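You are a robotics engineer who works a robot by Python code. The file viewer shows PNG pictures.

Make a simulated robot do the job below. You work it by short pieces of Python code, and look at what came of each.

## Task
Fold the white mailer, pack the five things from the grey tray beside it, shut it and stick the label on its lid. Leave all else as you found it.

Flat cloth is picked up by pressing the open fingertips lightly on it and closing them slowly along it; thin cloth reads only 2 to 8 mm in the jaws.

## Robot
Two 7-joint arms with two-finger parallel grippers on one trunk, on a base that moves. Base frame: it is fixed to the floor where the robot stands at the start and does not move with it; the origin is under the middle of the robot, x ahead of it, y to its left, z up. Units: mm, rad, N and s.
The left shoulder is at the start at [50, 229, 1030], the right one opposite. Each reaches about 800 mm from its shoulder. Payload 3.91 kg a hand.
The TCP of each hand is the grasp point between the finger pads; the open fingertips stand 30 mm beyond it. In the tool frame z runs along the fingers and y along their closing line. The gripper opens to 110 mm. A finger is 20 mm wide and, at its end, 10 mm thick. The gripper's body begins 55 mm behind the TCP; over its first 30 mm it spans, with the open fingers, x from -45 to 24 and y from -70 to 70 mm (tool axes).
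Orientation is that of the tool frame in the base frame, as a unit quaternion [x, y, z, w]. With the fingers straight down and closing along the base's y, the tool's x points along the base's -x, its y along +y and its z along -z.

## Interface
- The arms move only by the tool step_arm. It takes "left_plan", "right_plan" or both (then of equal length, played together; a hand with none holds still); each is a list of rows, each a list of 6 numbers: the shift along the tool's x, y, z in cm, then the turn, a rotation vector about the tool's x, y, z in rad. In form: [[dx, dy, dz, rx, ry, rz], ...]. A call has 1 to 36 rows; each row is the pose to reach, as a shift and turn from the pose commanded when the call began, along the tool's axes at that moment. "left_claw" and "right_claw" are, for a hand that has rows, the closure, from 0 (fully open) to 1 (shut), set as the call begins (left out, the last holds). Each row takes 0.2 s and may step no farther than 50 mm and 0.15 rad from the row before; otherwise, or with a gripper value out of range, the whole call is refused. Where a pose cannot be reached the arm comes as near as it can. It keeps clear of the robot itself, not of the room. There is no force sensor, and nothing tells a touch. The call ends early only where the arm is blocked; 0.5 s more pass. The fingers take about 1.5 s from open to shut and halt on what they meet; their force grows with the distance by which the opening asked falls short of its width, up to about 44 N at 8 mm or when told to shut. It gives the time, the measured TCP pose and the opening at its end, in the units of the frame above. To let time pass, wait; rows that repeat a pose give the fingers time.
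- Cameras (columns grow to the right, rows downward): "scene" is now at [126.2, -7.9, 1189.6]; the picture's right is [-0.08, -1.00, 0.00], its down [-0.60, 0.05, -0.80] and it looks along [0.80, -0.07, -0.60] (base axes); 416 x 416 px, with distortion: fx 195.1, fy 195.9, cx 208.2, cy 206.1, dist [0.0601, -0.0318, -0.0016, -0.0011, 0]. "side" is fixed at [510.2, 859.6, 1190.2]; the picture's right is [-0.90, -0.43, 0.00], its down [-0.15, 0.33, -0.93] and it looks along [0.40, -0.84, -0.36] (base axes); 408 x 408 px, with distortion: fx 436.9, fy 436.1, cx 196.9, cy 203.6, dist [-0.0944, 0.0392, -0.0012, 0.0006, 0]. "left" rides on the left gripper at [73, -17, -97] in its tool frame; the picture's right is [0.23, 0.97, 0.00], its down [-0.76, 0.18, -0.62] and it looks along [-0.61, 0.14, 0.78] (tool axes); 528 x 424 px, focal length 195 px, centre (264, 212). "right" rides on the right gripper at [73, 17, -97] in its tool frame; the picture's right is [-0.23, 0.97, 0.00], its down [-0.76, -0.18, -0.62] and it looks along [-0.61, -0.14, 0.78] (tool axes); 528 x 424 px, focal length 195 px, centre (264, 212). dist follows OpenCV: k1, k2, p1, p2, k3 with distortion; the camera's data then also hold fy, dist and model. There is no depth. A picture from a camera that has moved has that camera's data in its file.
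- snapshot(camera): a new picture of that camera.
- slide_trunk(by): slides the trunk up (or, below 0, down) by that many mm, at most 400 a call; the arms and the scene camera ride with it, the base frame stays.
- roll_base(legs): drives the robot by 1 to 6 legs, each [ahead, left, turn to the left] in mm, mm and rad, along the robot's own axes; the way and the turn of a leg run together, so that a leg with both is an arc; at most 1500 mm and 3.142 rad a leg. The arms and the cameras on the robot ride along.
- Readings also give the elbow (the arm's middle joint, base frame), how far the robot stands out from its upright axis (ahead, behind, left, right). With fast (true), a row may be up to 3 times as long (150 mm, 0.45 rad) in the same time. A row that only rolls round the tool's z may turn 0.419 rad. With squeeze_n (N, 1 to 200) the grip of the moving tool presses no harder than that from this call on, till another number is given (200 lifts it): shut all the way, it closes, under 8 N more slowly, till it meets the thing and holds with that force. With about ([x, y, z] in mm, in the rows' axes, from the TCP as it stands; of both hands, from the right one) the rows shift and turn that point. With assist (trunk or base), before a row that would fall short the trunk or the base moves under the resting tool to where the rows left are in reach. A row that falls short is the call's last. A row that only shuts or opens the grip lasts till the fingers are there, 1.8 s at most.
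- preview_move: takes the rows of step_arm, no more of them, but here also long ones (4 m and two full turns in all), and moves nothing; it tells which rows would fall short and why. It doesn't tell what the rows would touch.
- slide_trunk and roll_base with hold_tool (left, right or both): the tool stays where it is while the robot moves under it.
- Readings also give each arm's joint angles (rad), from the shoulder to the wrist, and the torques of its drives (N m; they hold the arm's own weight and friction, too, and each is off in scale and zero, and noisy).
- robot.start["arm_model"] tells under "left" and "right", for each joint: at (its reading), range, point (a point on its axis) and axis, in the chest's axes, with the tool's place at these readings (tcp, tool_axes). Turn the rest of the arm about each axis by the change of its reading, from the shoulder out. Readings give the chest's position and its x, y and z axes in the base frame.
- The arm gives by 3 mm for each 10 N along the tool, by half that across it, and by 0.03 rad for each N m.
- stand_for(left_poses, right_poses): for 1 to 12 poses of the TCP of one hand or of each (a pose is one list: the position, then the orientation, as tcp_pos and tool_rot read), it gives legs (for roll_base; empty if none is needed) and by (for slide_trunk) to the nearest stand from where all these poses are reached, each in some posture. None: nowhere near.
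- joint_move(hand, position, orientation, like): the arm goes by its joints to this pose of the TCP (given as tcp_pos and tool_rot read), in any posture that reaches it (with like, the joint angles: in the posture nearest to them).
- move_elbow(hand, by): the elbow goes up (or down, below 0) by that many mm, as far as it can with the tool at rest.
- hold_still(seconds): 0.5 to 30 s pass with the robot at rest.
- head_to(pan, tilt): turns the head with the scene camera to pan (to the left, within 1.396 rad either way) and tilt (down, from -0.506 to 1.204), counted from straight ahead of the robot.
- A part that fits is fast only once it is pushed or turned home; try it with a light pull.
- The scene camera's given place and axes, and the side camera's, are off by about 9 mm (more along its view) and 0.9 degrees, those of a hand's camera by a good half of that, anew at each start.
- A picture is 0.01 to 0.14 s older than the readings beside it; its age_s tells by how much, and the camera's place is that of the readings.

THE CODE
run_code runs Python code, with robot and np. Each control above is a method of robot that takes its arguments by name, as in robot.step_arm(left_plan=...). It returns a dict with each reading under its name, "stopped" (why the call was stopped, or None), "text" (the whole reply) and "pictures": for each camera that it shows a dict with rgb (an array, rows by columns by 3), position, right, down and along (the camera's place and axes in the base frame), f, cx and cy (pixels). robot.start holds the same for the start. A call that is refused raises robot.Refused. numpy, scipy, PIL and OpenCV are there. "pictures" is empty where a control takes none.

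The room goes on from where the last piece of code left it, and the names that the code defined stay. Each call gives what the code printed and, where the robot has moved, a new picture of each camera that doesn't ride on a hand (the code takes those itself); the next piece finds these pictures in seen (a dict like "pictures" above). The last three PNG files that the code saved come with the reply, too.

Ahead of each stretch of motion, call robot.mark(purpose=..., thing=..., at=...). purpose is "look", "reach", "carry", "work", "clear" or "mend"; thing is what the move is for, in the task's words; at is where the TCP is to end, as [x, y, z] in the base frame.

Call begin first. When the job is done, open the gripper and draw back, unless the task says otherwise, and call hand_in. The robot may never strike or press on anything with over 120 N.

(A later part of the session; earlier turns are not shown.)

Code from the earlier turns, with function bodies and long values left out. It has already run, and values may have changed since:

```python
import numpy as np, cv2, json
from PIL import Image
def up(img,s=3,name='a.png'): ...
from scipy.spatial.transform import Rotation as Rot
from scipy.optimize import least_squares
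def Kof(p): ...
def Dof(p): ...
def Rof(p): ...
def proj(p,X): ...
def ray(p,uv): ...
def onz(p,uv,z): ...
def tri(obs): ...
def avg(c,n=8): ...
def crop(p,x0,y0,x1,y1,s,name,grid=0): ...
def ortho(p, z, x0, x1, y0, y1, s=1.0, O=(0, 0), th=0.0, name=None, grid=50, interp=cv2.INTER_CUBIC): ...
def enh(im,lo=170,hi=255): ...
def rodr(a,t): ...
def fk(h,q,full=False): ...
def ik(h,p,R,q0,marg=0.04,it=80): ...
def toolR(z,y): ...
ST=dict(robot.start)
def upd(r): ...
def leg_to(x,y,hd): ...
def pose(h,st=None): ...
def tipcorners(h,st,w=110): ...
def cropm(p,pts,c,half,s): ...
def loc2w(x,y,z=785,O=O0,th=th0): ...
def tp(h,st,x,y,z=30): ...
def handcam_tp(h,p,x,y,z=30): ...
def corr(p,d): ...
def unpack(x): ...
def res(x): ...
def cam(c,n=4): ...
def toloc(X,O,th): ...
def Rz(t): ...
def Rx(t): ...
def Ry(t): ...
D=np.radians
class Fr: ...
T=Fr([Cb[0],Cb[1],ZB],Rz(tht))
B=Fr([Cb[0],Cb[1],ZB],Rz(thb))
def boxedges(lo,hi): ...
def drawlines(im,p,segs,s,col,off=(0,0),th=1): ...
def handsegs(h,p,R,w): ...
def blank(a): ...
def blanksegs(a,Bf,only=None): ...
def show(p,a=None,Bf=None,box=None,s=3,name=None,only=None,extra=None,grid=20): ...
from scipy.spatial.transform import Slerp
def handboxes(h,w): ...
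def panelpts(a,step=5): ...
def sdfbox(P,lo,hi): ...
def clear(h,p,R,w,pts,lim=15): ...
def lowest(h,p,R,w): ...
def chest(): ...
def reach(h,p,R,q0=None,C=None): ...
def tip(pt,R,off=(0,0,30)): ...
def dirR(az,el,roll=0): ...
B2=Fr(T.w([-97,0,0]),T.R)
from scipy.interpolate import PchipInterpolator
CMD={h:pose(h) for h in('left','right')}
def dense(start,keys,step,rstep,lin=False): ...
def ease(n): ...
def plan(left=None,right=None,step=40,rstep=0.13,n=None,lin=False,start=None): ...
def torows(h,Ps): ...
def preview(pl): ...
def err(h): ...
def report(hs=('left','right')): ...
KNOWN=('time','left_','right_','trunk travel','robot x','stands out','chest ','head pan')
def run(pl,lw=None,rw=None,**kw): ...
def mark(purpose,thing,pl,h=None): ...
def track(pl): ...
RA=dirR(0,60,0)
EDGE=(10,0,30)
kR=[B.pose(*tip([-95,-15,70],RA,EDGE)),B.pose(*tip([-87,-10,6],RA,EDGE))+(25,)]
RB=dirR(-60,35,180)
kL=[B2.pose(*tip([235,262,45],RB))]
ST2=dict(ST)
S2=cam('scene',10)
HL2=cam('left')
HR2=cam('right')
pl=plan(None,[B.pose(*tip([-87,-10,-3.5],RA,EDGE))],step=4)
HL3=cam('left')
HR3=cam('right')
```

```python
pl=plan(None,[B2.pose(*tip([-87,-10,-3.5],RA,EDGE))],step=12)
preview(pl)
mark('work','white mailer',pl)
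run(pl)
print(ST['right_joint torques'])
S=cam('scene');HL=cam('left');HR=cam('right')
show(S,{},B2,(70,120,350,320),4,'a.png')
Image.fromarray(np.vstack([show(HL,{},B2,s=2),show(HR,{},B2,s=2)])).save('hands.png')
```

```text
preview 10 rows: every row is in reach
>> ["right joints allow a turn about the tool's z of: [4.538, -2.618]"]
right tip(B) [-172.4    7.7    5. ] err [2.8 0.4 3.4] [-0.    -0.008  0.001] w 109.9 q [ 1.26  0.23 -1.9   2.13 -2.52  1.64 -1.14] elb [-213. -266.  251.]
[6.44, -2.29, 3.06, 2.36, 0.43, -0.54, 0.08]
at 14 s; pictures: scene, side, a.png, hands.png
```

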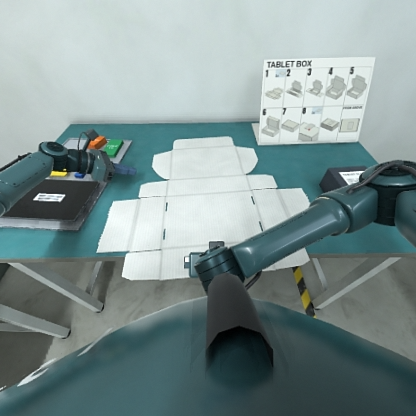

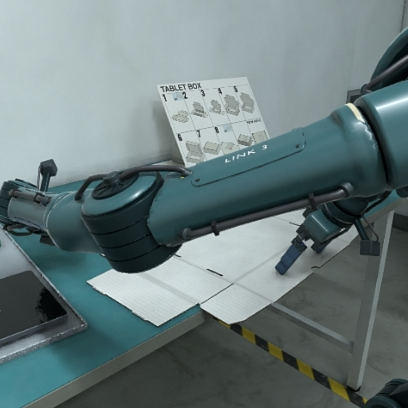

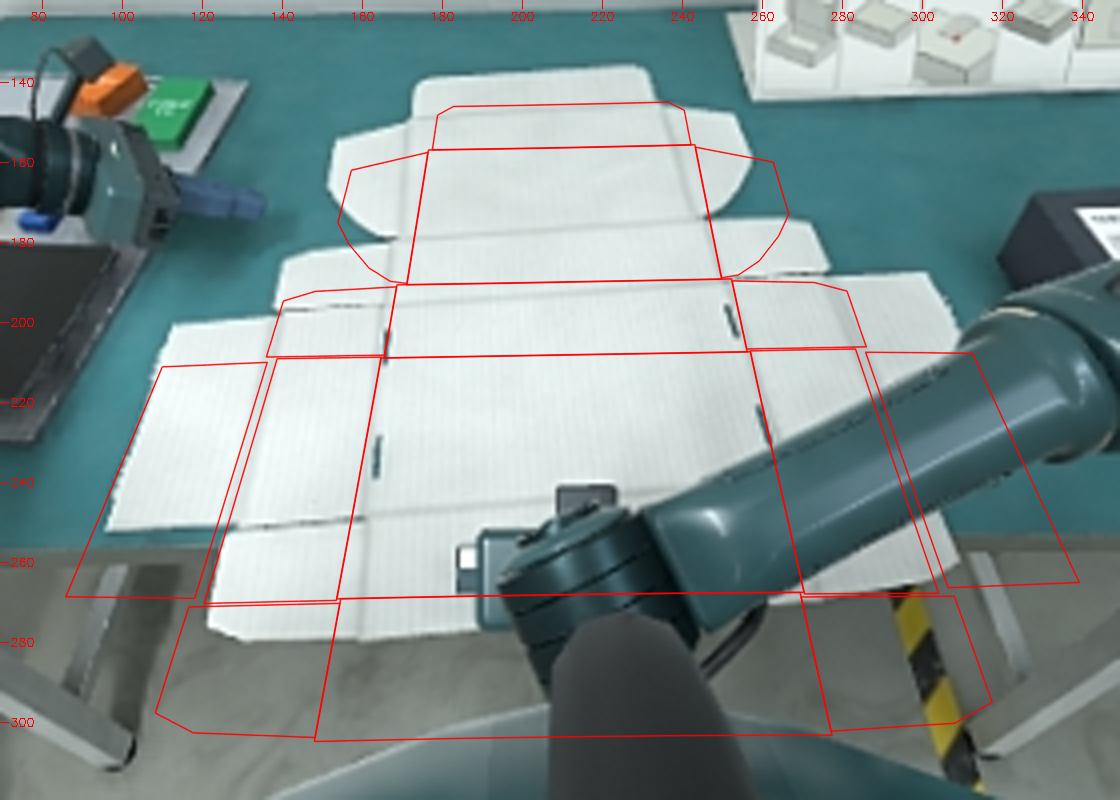

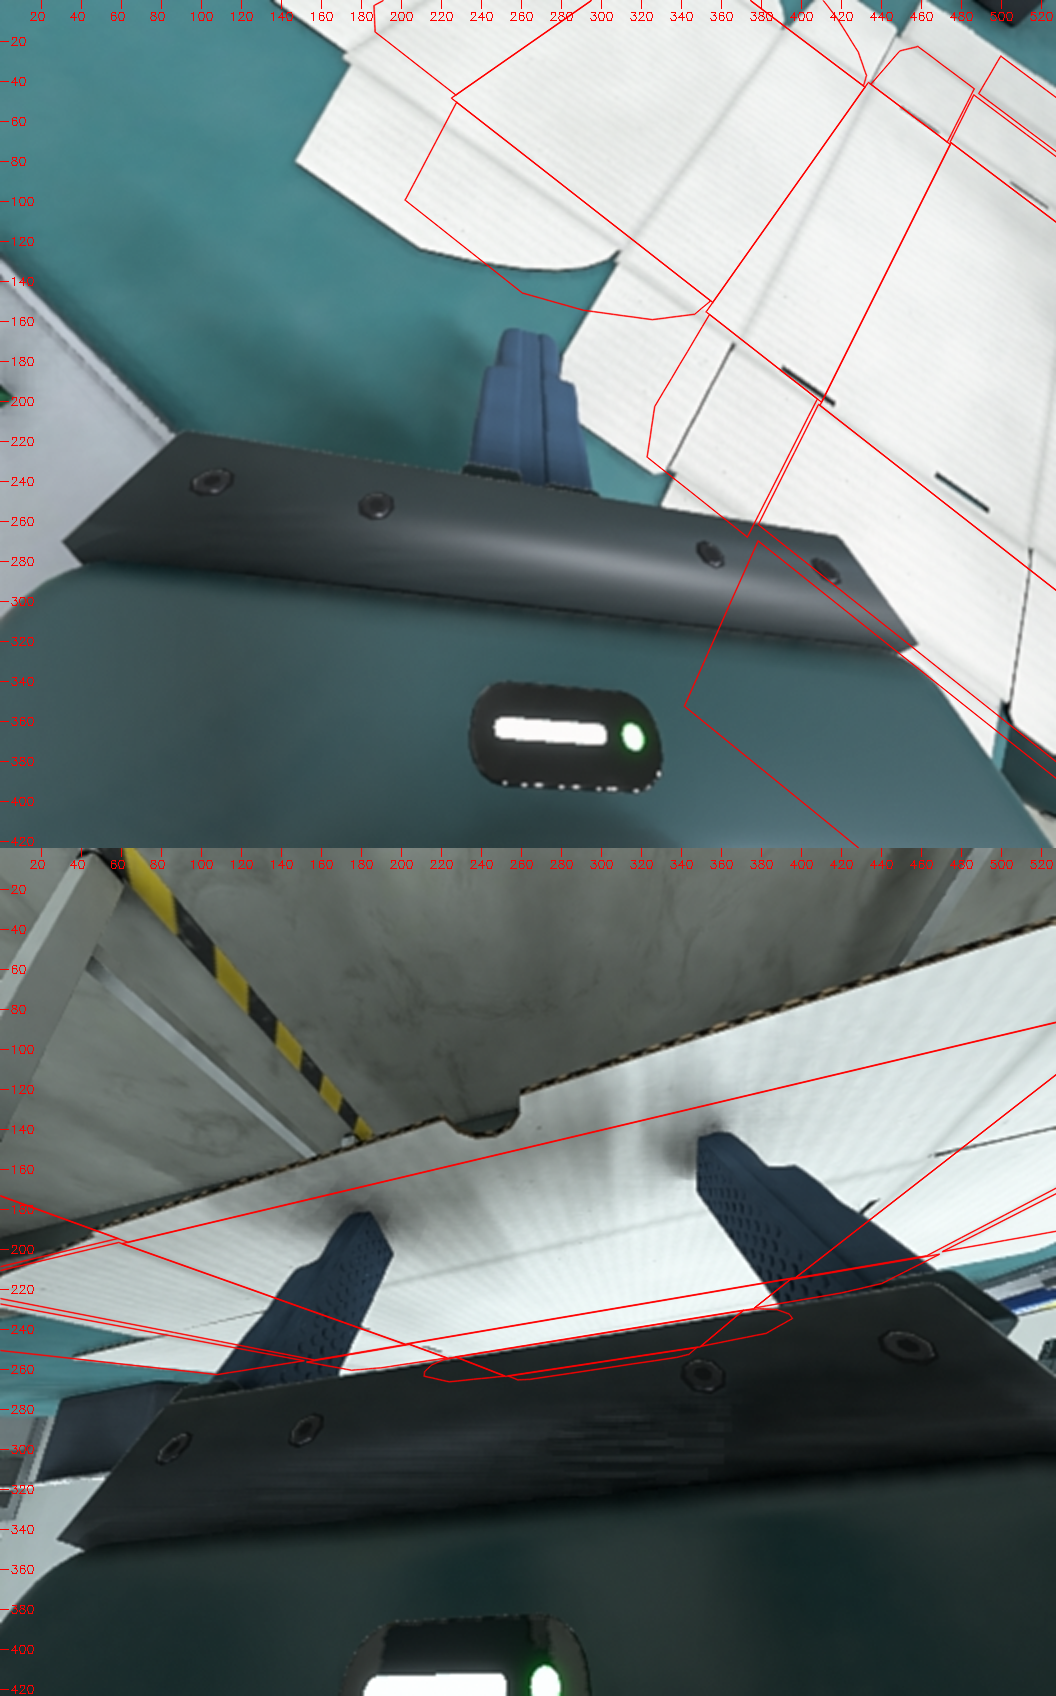

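```python
from scipy.ndimage import map_coordinates, gaussian_filter
T=Fr(T.o+[0,0,1.0],T.R);B=Fr(B.o+[0,0,1.0],B.R)
def mkB(x,y,deg,z=0): return Fr(T.w([x,y,z]),T.R@Rz(D(deg)))
def Bpar(Bf):
    o=T.l(Bf.o);R=T.R.T@Bf.R;return np.array([o[0],o[1],np.degrees(np.arctan2(R[1,0],R[0,0]))])
def slots(Bf): return Bf.w([[sx*52.5,sy*141.7,0] for sx in(1,-1) for sy in(1,-1)])
def fitslots(cams,Bf,rad=14,verbose=True,skip=()):
    A=[];Q=[]
    for ci,p in enumerate(cams):
        for si,(sx,sy) in enumerate([(1,1),(1,-1),(-1,1),(-1,-1)]):
            if (ci,si) in skip: continue
            c=np.array([sx*52.5,sy*141.7]);th=np.arctan2(Bf.R[1,0],Bf.R[0,0])
            u=proj(p,Bf.w([[c[0]-20,c[1],0],[c[0]+20,c[1],0]]));H,W=p['rgb'].shape[:2]
            if (u<3).any() or (u[:,0]>W-3).any() or (u[:,1]>H-3).any():continue
            im=ortho(p,Bf.o[2],c[0]-26-rad,c[0]+26+rad,c[1]-10-rad,c[1]+10+rad,2,Bf.o,th,grid=0).astype(np.float32).mean(2)
            t=np.full((104,40),1,np.float32);t[16:88,16:24]=0;t=cv2.GaussianBlur(t,(0,0),2)
            m=cv2.matchTemplate(im,t,cv2.TM_CCOEFF_NORMED);_,sc,_,(j,i)=cv2.minMaxLoc(m)
            f=c+[rad-i/2,rad-j/2]
            if verbose:print(p.get('cam'),si,round(sc,2),(f-c).round(1))
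            if sc>0.65:A.append(c);Q.append(T.l(Bf.w([f[0],f[1],0]))[:2])
    A=np.array(A);Q=np.array(Q)
    s=least_squares(lambda x:(A@Rz(D(x[2]))[:2,:2].T+x[:2]-Q).ravel(),Bpar(Bf),loss='soft_l1');print('fit',s.x.round(1),'res',np.abs(s.fun).max().round(1));return mkB(*s.x)
B=fitslots([S,HL],mkB(-26,0,3.3),rad=14)
show(S,{},B,(70,120,350,320),4,'a.png')
Image.fromarray(np.vstack([show(HL,{},B,s=2),show(HR,{},B,s=2)])).save('hands.png')
report()
def force(h,tau0,q0,st=None):
    st=st or ST
    p,R,pts,axs=fk(h,st[h+'_joint angles'],True);p=p+R[:,2]*30
    J=np.cross(axs,(p-pts)/1000)
    return -np.linalg.lstsq(J,np.array(st[h+'_joint torques'])-tau0,rcond=None)[0]
```

```text
scene 0 0.95 [-6.   0.5]
scene 1 0.93 [-0.5  0. ]
scene 2 0.94 [-6. -1.]
scene 3 0.76 [ 3.5 -1.5]
left 0 0.96 [-5.5 -1. ]
left 1 0.94 [-1.5 -5.5]
left 2 0.95 [-6. -3.]
left 3 0.93 [-2.5 -8.5]
fit [-29.3  -1.7   4.3] res 6.2
left tip(B) [187.5 249.8  43.2] err [ 0.9 -0.5 -0.8] [ 0.001 -0.002 -0.001] w 0.1 q [ 1.06  0.68 -1.1   0.77  2.17 -1.01  1.74] elb [-186.  424.  232.]
right tip(B) [-143.3    2.9    4. ] err [2.8 0.4 3.4] [-0.    -0.008  0.001] w 109.9 q [ 1.26  0.23 -1.9   2.13 -2.52  1.64 -1.14] elb [-178. -271.  250.]
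at 14 s; pictures: a.png, hands.png
```

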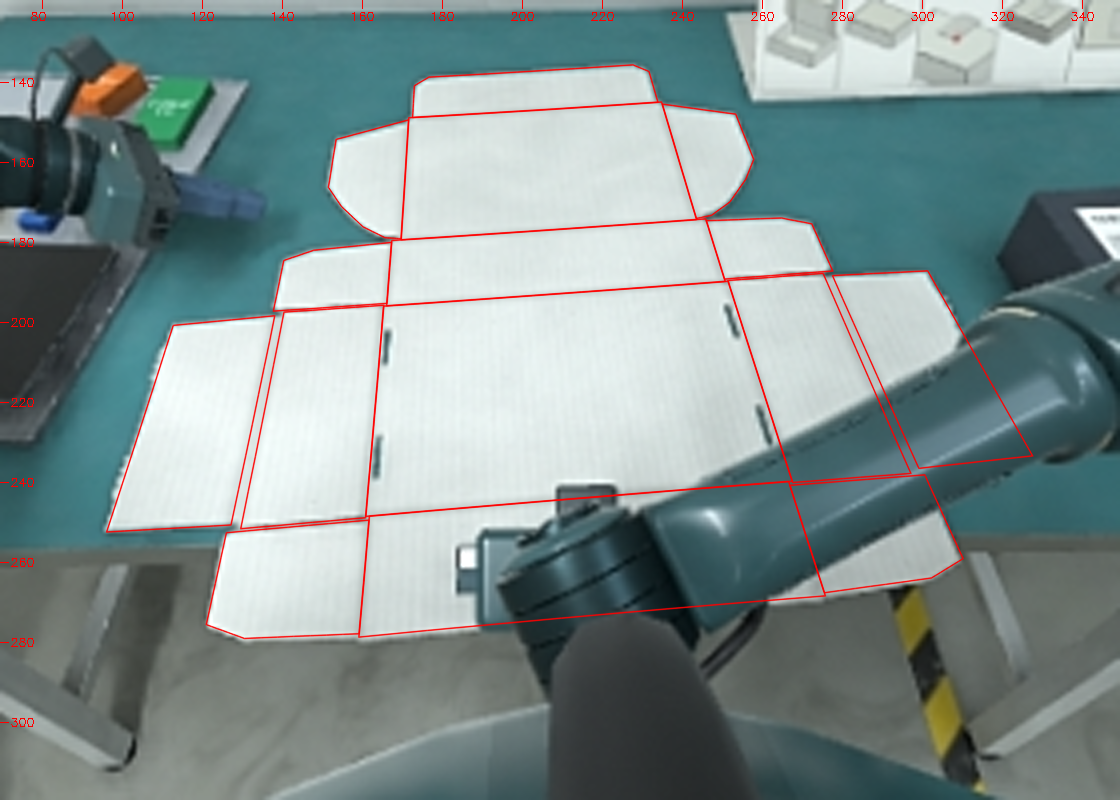

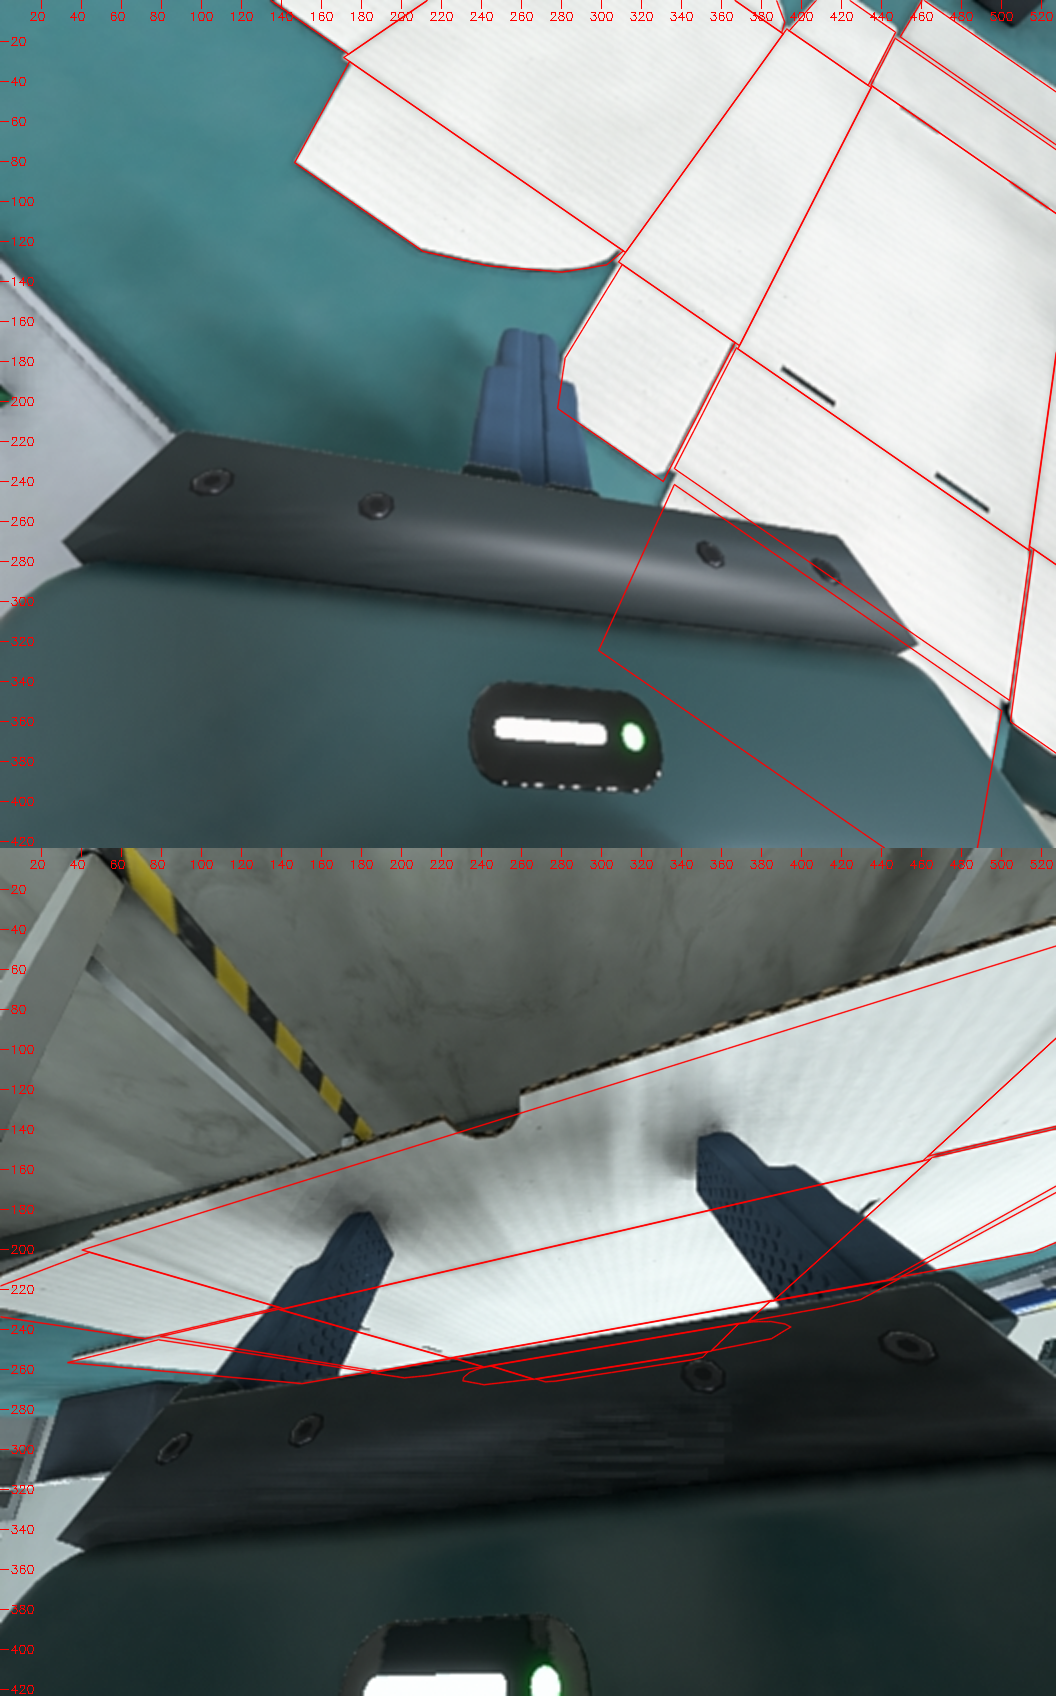

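```python
p,R=CMD['right']
pl=plan(None,[(p+[0,0,-5.5],R)],step=2.5)
mark('work','white mailer',pl)
run(pl)
print(ST['right_joint torques'])
S=cam('scene');HL=cam('left');HR=cam('right')
show(S,{},B,(70,120,350,320),4,'a.png')
Image.fromarray(np.vstack([show(HL,{},B,s=2),show(HR,{},B,s=2)])).save('hands.png')
```

```text
>> ["right joints allow a turn about the tool's z of: [4.538, -2.618]"]
right tip(B) [-143.7    3.9    1.1] err [2.1 1.3 5.9] [ 0.001 -0.014  0.003] w 109.9 q [ 1.26  0.23 -1.91  2.13 -2.54  1.63 -1.13] elb [-175. -274.  251.]
[4.64, -0.9, 1.1, 1.28, 1.19, -0.59, 0.14]
at 15 s; pictures: scene, side, a.png, hands.png
```

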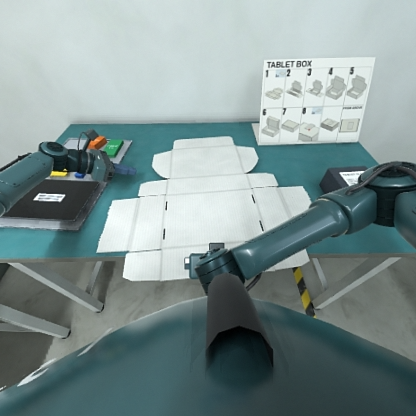

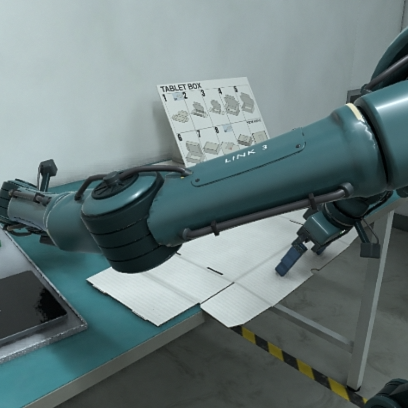

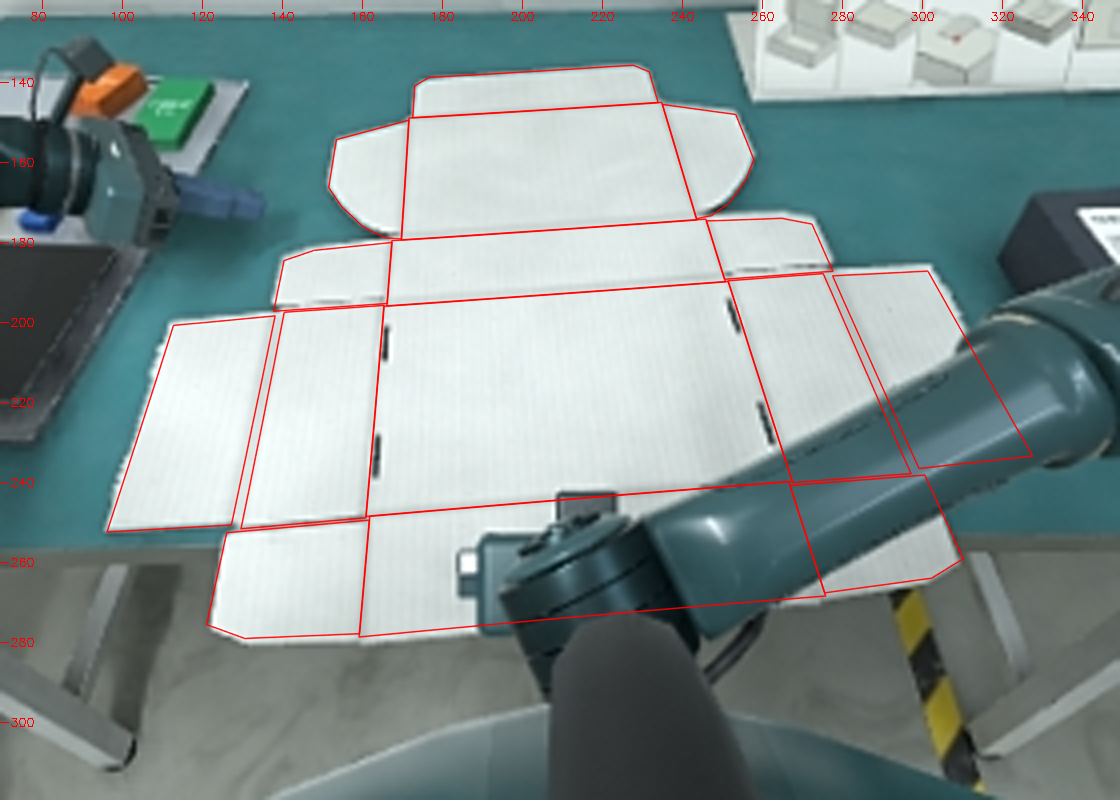

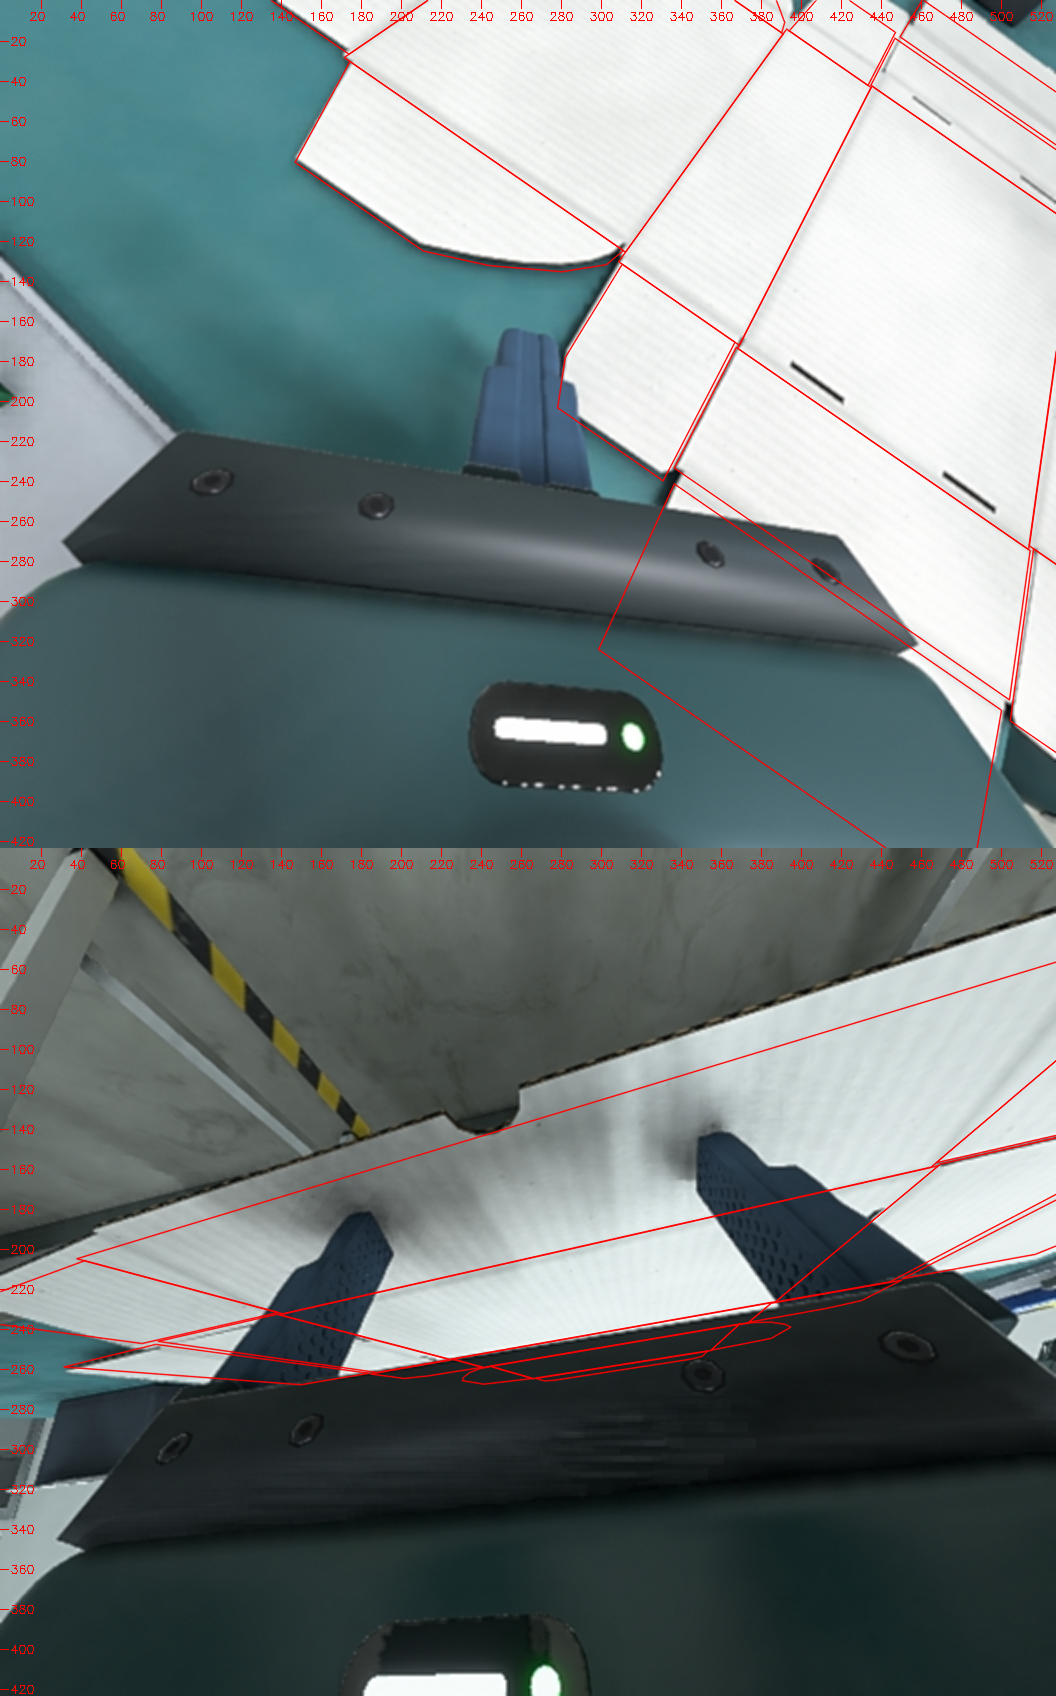

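```python
RB=dirR(-45,35,180)
kL=[B.pose(*tip([236,236,12],RB))]
print(lowest('left',*tip([236,236,12],RB),0))
p,R=CMD['right']
pl=plan(kL,[(p+[0,0,-5],R)],step=15,rstep=0.08);preview(pl);track(pl)
```

```text
{'f+': 3.8, 'f-': 3.8, 'F+': 18.1, 'F-': 18.1, 'rail': 41.1, 'house': 33.6, 'cam': 128.8, 'neck': 60.4, 'wrist': 77.6}
preview 6 rows: every row is in reach
left own ik end [ 1.04  0.61 -1.17  0.77  2.08 -0.64  2.02] bad []
right own ik end [ 1.24  0.23 -1.92  2.11 -2.55  1.62 -1.13] bad []
at 15 s; pictures: scene, side
```

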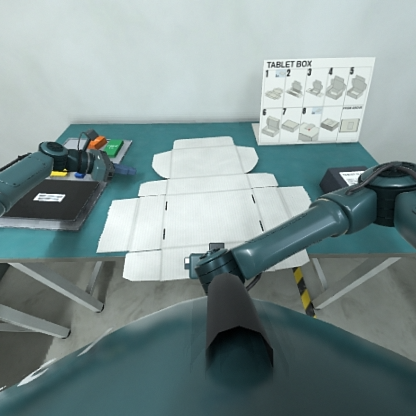

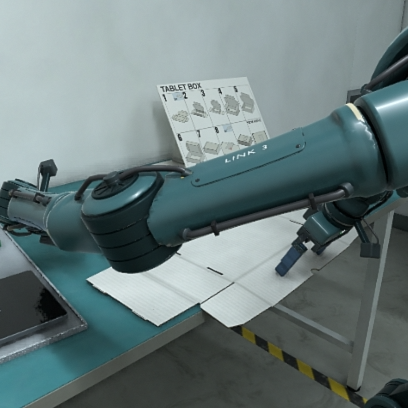

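```python
mark('work','white mailer',pl,'right')
run(pl)
print(ST['right_joint torques'])
def look(a=None,box=(70,100,350,320),only=None,n=4):
    global S,HL,HR,SD
    S=cam('scene',n);HL=cam('left',n);HR=cam('right',n);SD=cam('side',n)
    show(S,a,B,box,4,'a.png',only)
    Image.fromarray(np.vstack([show(HL,a,B,s=2,only=only),show(HR,a,B,s=2,only=only)])).save('hands.png')
    show(SD,a,B,None,3,'side.png',only)
look({})
```

```text
>> ["left joints allow a turn about the tool's z of: [5.061, -1.047]", "right joints allow a turn about the tool's z of: [4.538, -2.618]"]
left tip(B) [236.1 236.   11.6] err [ 0.  -0.  -0.4] [-0.003 -0.     0.004] w 0.1 q [ 1.03  0.6  -1.15  0.76  2.07 -0.64  2.02] elb [-178.  400.  219.]
right tip(B) [-144.5    2.1   -2.8] err [ 1.4 -0.4  7. ] [-0.001 -0.015  0.002] w 109.9 q [ 1.25  0.23 -1.92  2.12 -2.55  1.63 -1.13] elb [-176. -269.  247.]
[4.52, -0.3, 1.23, 1.27, 1.3, -0.85, 0.13]
at 17 s; pictures: scene, side, a.png, hands.png, side.png
```

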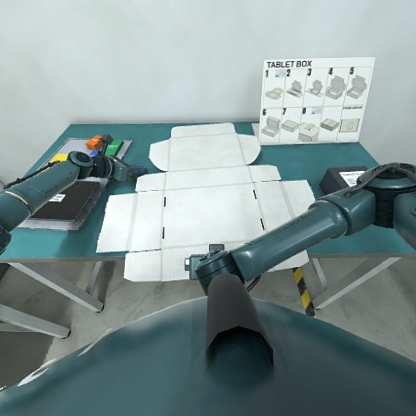

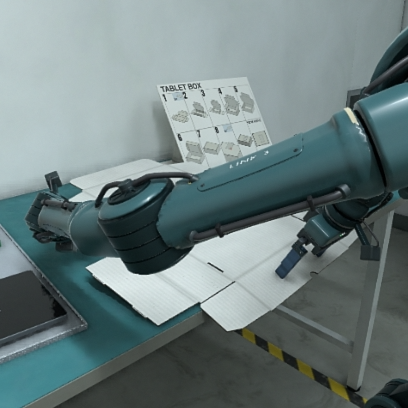

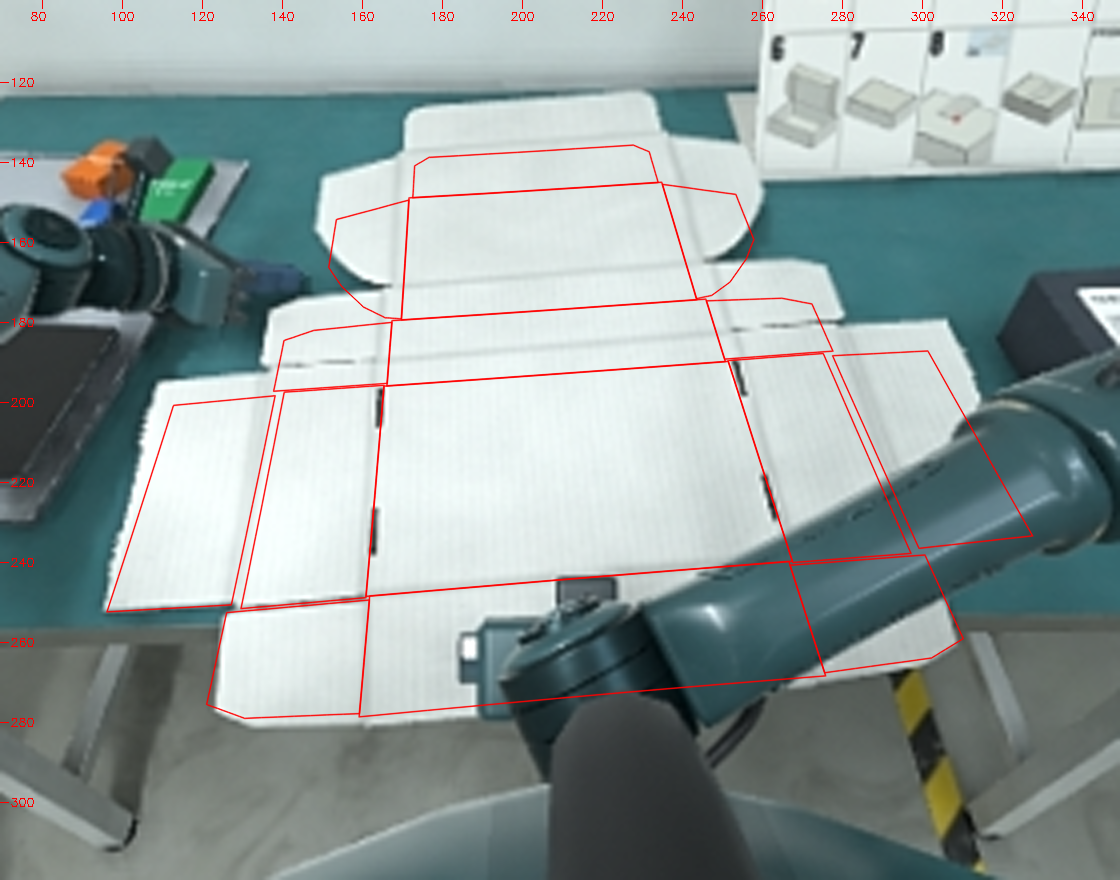

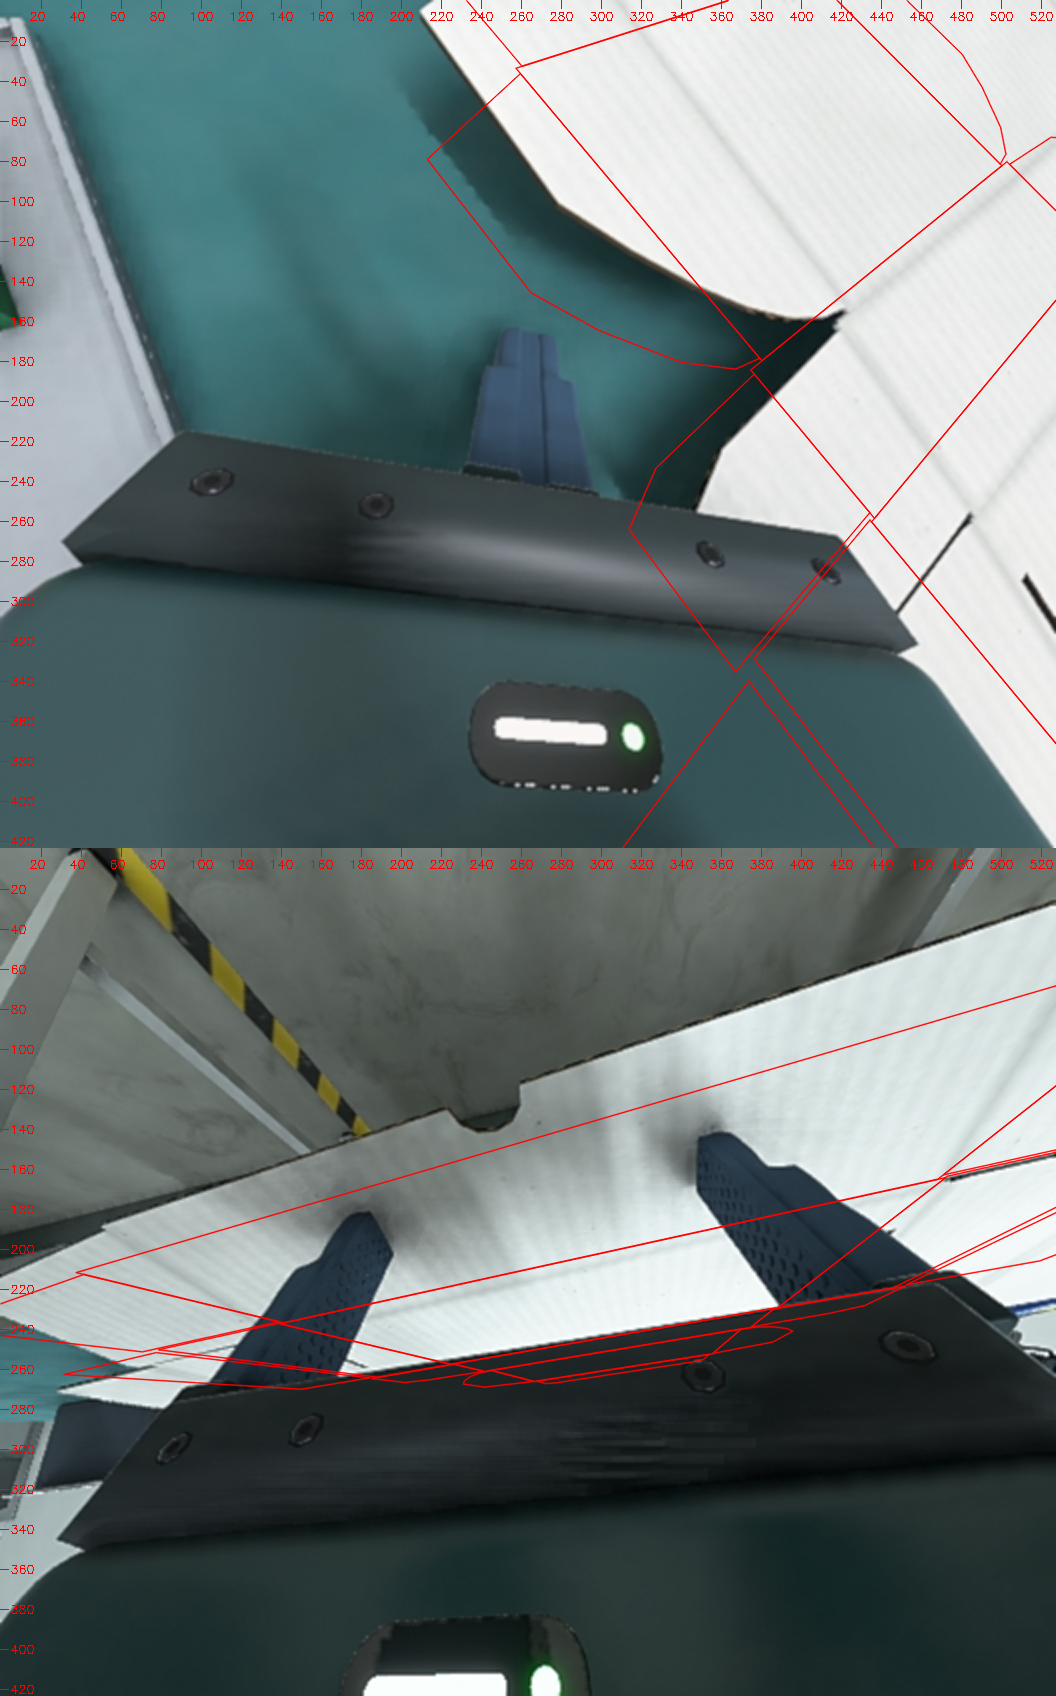

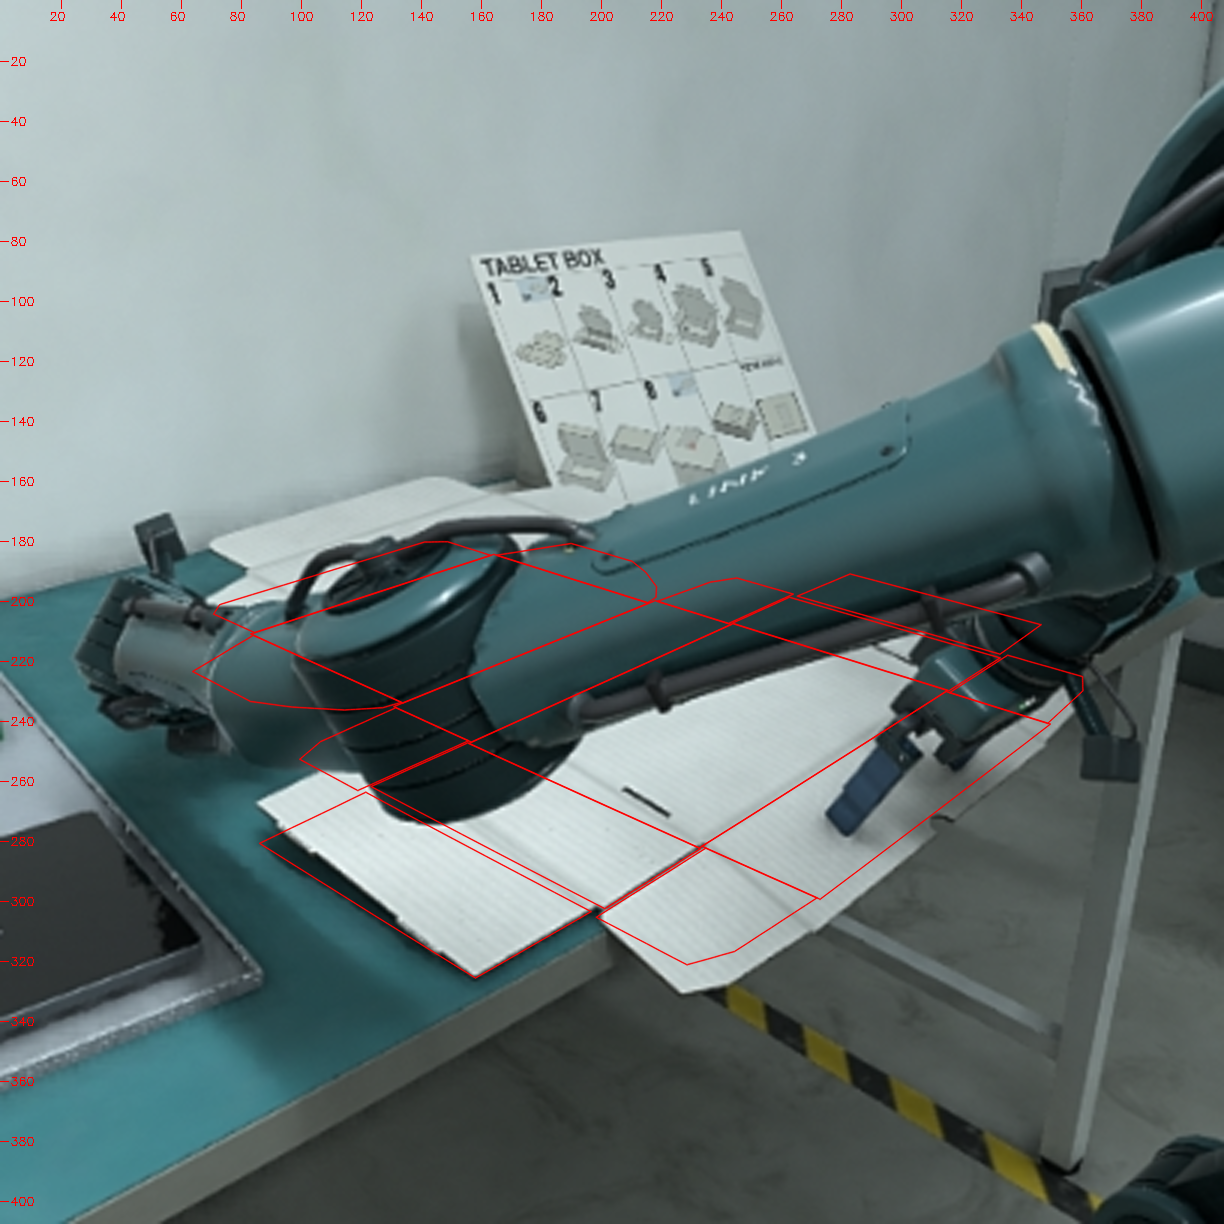

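```python
for a,b in [((279,102),(148.3,156.5)),((422,156),(166,170.8))]:
    X,e=tri([(HL,a),(S,b)]);print(B.l(X).round(1),np.round(e,1))
def lidkey(phi,az,el,r=165,y=148,off=11):
    n=np.array([np.sin(D(phi)),0,-np.cos(D(phi))]);u=np.array([np.cos(D(phi)),0,np.sin(D(phi))])
    R=dirR(az,el,180)
    # put the nearest fingertip corner on the panel
    cs=np.array([R@np.array([a,b,0]) for a in(-10,10) for b in(-10,10)]);o=-(cs@n).min()+2
    return tip(np.array([99,y,0])+r*u+o*n,R)
Cn=Fr(chest().o+chest().R@np.array([65,0,0]),chest().R)
q=None
for phi,az,el,y in [(8,-48,26,175),(15,-58,20,160),(25,-65,12,150),(40,-72,2,145),(60,-82,-3,140),(80,-90,0,135),(100,-90,0,135),(120,-90,0,135),(130,-90,0,135)]:
    p,R=lidkey(phi,az,el,y=y)
    q,e=reach('left',*B.pose(p,R),q0=q,C=Cn);q2,e2=reach('left',*B.pose(p,R),q0=q)
    print(phi,(p+30*R[:,2]).round(),q.round(2),round(e,3),round(e2,3),min(lowest('left',p,R,0).values()),clear('left',p,R,0,panelpts({'back':phi}),8)[:5])
for x,el in[(-30,60),(-40,60),(0,60),(-30,70)]:
    p,R=tip([x,-20,0],dirR(0,el,0),EDGE)
    print(x,el,[(phi,clear('right',p,R,110,{k:v for k,v in panelpts({'back':phi}).items() if k in('lid','tuck','back','wR','wL')},30)[:1]) for phi in(110,120,130,140)],reach('right',*B.pose(p,R),C=Cn)[0].round(2))
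```

```text
[264.4 211.4  46.2] [0.9 0.9]
[181.  141.9  42.4] [1.7 1.7]
8 [264. 175.  12.] [ 0.87  0.66 -1.06  1.04  2.12 -0.48  1.94] 0.0 0.001 2.6 [(-5.1, 'wL', 'F-'), (-4.6, 'wL', 'f+'), (-4.2, 'wL', 'f-'), (-3.5, 'wL', 'F+'), (6.5, 'ebL', 'house')]
15 [262. 160.  30.] [ 0.85  0.56 -0.89  0.87  2.25 -0.75  1.64] 0.0 0.061 20.9 [(-5.9, 'wL', 'F+'), (-5.8, 'wL', 'F-'), (-4.5, 'wL', 'f+'), (-4.3, 'wL', 'f-'), (5.1, 'ebL', 'house')]
25 [255. 150.  57.] [ 0.87  0.5  -0.79  0.74  2.35 -0.96  1.46] 0.0 0.097 33.9 [(-7.3, 'wL', 'F-'), (-7.2, 'wL', 'F+'), (-3.1, 'wL', 'f+'), (-0.9, 'wL', 'f-'), (4.2, 'ebL', 'house')]
40 [235. 145.  94.] [ 0.87  0.47 -0.72  0.68  2.45 -1.17  1.36] 0.001 0.119 52.6 [(-6.8, 'wL', 'F+'), (-4.1, 'wL', 'F-'), (-1.3, 'wL', 'f+'), (3.6, 'wL', 'f-'), (5.0, 'lid', 'f+')]
60 [195. 140. 135.] [ 0.85  0.52 -0.7   0.8   2.5  -1.31  1.41] 0.0 0.076 75.0 [(-5.9, 'wL', 'F+'), (0.8, 'wL', 'f+'), (3.1, 'lid', 'f+'), (3.9, 'wL', 'F-')]
80 [141. 135. 160.] [ 0.8   0.66 -0.72  1.09  2.5  -1.31  1.54] 0.0 0.0 114.1 [(-2.3, 'wL', 'F+'), (2.0, 'wL', 'f+'), (2.1, 'lid', 'f+')]
100 [ 84. 135. 165.] [ 0.62  0.81 -0.68  1.42  2.54 -1.17  1.57] 0.001 0.0 118.9 [(-2.3, 'wL', 'F+'), (2.0, 'lid', 'f+'), (2.1, 'wL', 'f+')]
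120 [ 30. 135. 151.] [ 0.44  0.92 -0.63  1.64  2.58 -1.07  1.52] 0.0 0.001 104.7 [(-1.3, 'wL', 'F+'), (2.0, 'wL', 'f+'), (2.2, 'lid', 'f+')]
130 [  5. 135. 137.] [ 0.35  0.95 -0.61  1.7   2.59 -1.04  1.47] 0.0 0.001 90.7 [(-0.4, 'wL', 'F+'), (2.0, 'wL', 'f+'), (2.2, 'lid', 'f+')]
-30 60 [(110, []), (120, []), (130, [(-2.6, 'tuck', 'wrist')]), (140, [(-42.7, 'tuck', 'wrist')])] [ 1.34  0.34 -1.89  2.04 -2.47  1.43 -1.34]
-40 60 [(110, []), (120, []), (130, [(4.7, 'tuck', 'wrist')]), (140, [(-42.3, 'tuck', 'wrist')])] [ 1.34  0.34 -1.89  2.07 -2.49  1.45 -1.31]
0 60 [(110, []), (120, [(29.7, 'lid', 'wrist')]), (130, [(-22.1, 'tuck', 'wrist')]), (140, [(-27.0, 'lid', 'wrist')])] [ 1.36  0.34 -1.87  1.95 -2.44  1.36 -1.41]
-30 70 [(110, []), (120, [(9.8, 'tuck', 'wrist')]), (130, [(-35.0, 'tuck', 'wrist')]), (140, [(-22.8, 'lid', 'neck')])] [ 1.36  0.35 -1.82  1.95 -2.24  1.37 -1.48]
at 17 s; pictures: none, as the robot has not moved
```

```python
RB=dirR(-47,24,180)
pl=plan([B.pose(*tip([264,172,15],RB))],None,step=18,rstep=0.06);print(lowest('left',*tip([264,172,15],RB),0));track(pl)
mark('reach','lid of the white mailer',pl);run(pl)
HL=cam('left',2);show(HL,None,B,s=2,name='l0.png')
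RA=dirR(0,60,0)
pl=plan(None,[B.pose(*tip([-150,0,14],RA,EDGE))+(12,),B.pose(*tip([-90,-10,40],RA,EDGE))+(30,),B.pose(*tip([-17,-20,28],RA,EDGE))+(30,),B.pose(*tip([-15,-20,5],RA,EDGE))+(12,),B.pose(*tip([-15,-20,-7.5],RA,EDGE))+(5,)])
track(pl)
mark('work','white mailer',pl);run(pl)
print(ST['right_joint torques'])
look({'back':16})
```

```text
{'f+': 5.9, 'f-': 5.9, 'F+': 16.0, 'F-': 16.0, 'rail': 27.6, 'house': 15.4, 'cam': 117.8, 'neck': 38.0, 'wrist': 46.2}
left own ik end [ 1.02  0.35 -0.93  0.45  2.23 -0.69  1.62] bad []
>> ["left joints allow a turn about the tool's z of: [4.538, -1.396]"]
left tip(B) [263.3 176.   14.9] err [-1.   4.  -0.2] [-0.002 -0.001  0.001] w 0.1 q [ 1.01  0.34 -0.9   0.43  2.21 -0.7   1.61] elb [-159.  331.  199.]
right own ik end [ 1.35  0.33 -1.83  1.77 -2.4   1.26 -1.55] bad []
>> ["right joints allow a turn about the tool's z of: [5.061, -1.92]"]
right tip(B) [ -5.2 -21.4   5.3] err [ 1.  -1.3  7.6] [ 0.    -0.009 -0.003] w 109.9 q [ 1.36  0.33 -1.83  1.78 -2.4   1.27 -1.54] elb [-174. -303.  279.]
[6.17, -1.26, 1.79, 0.06, 0.63, -0.69, 0.1]
at 21 s; pictures: scene, side, a.png, hands.png, side.png
```

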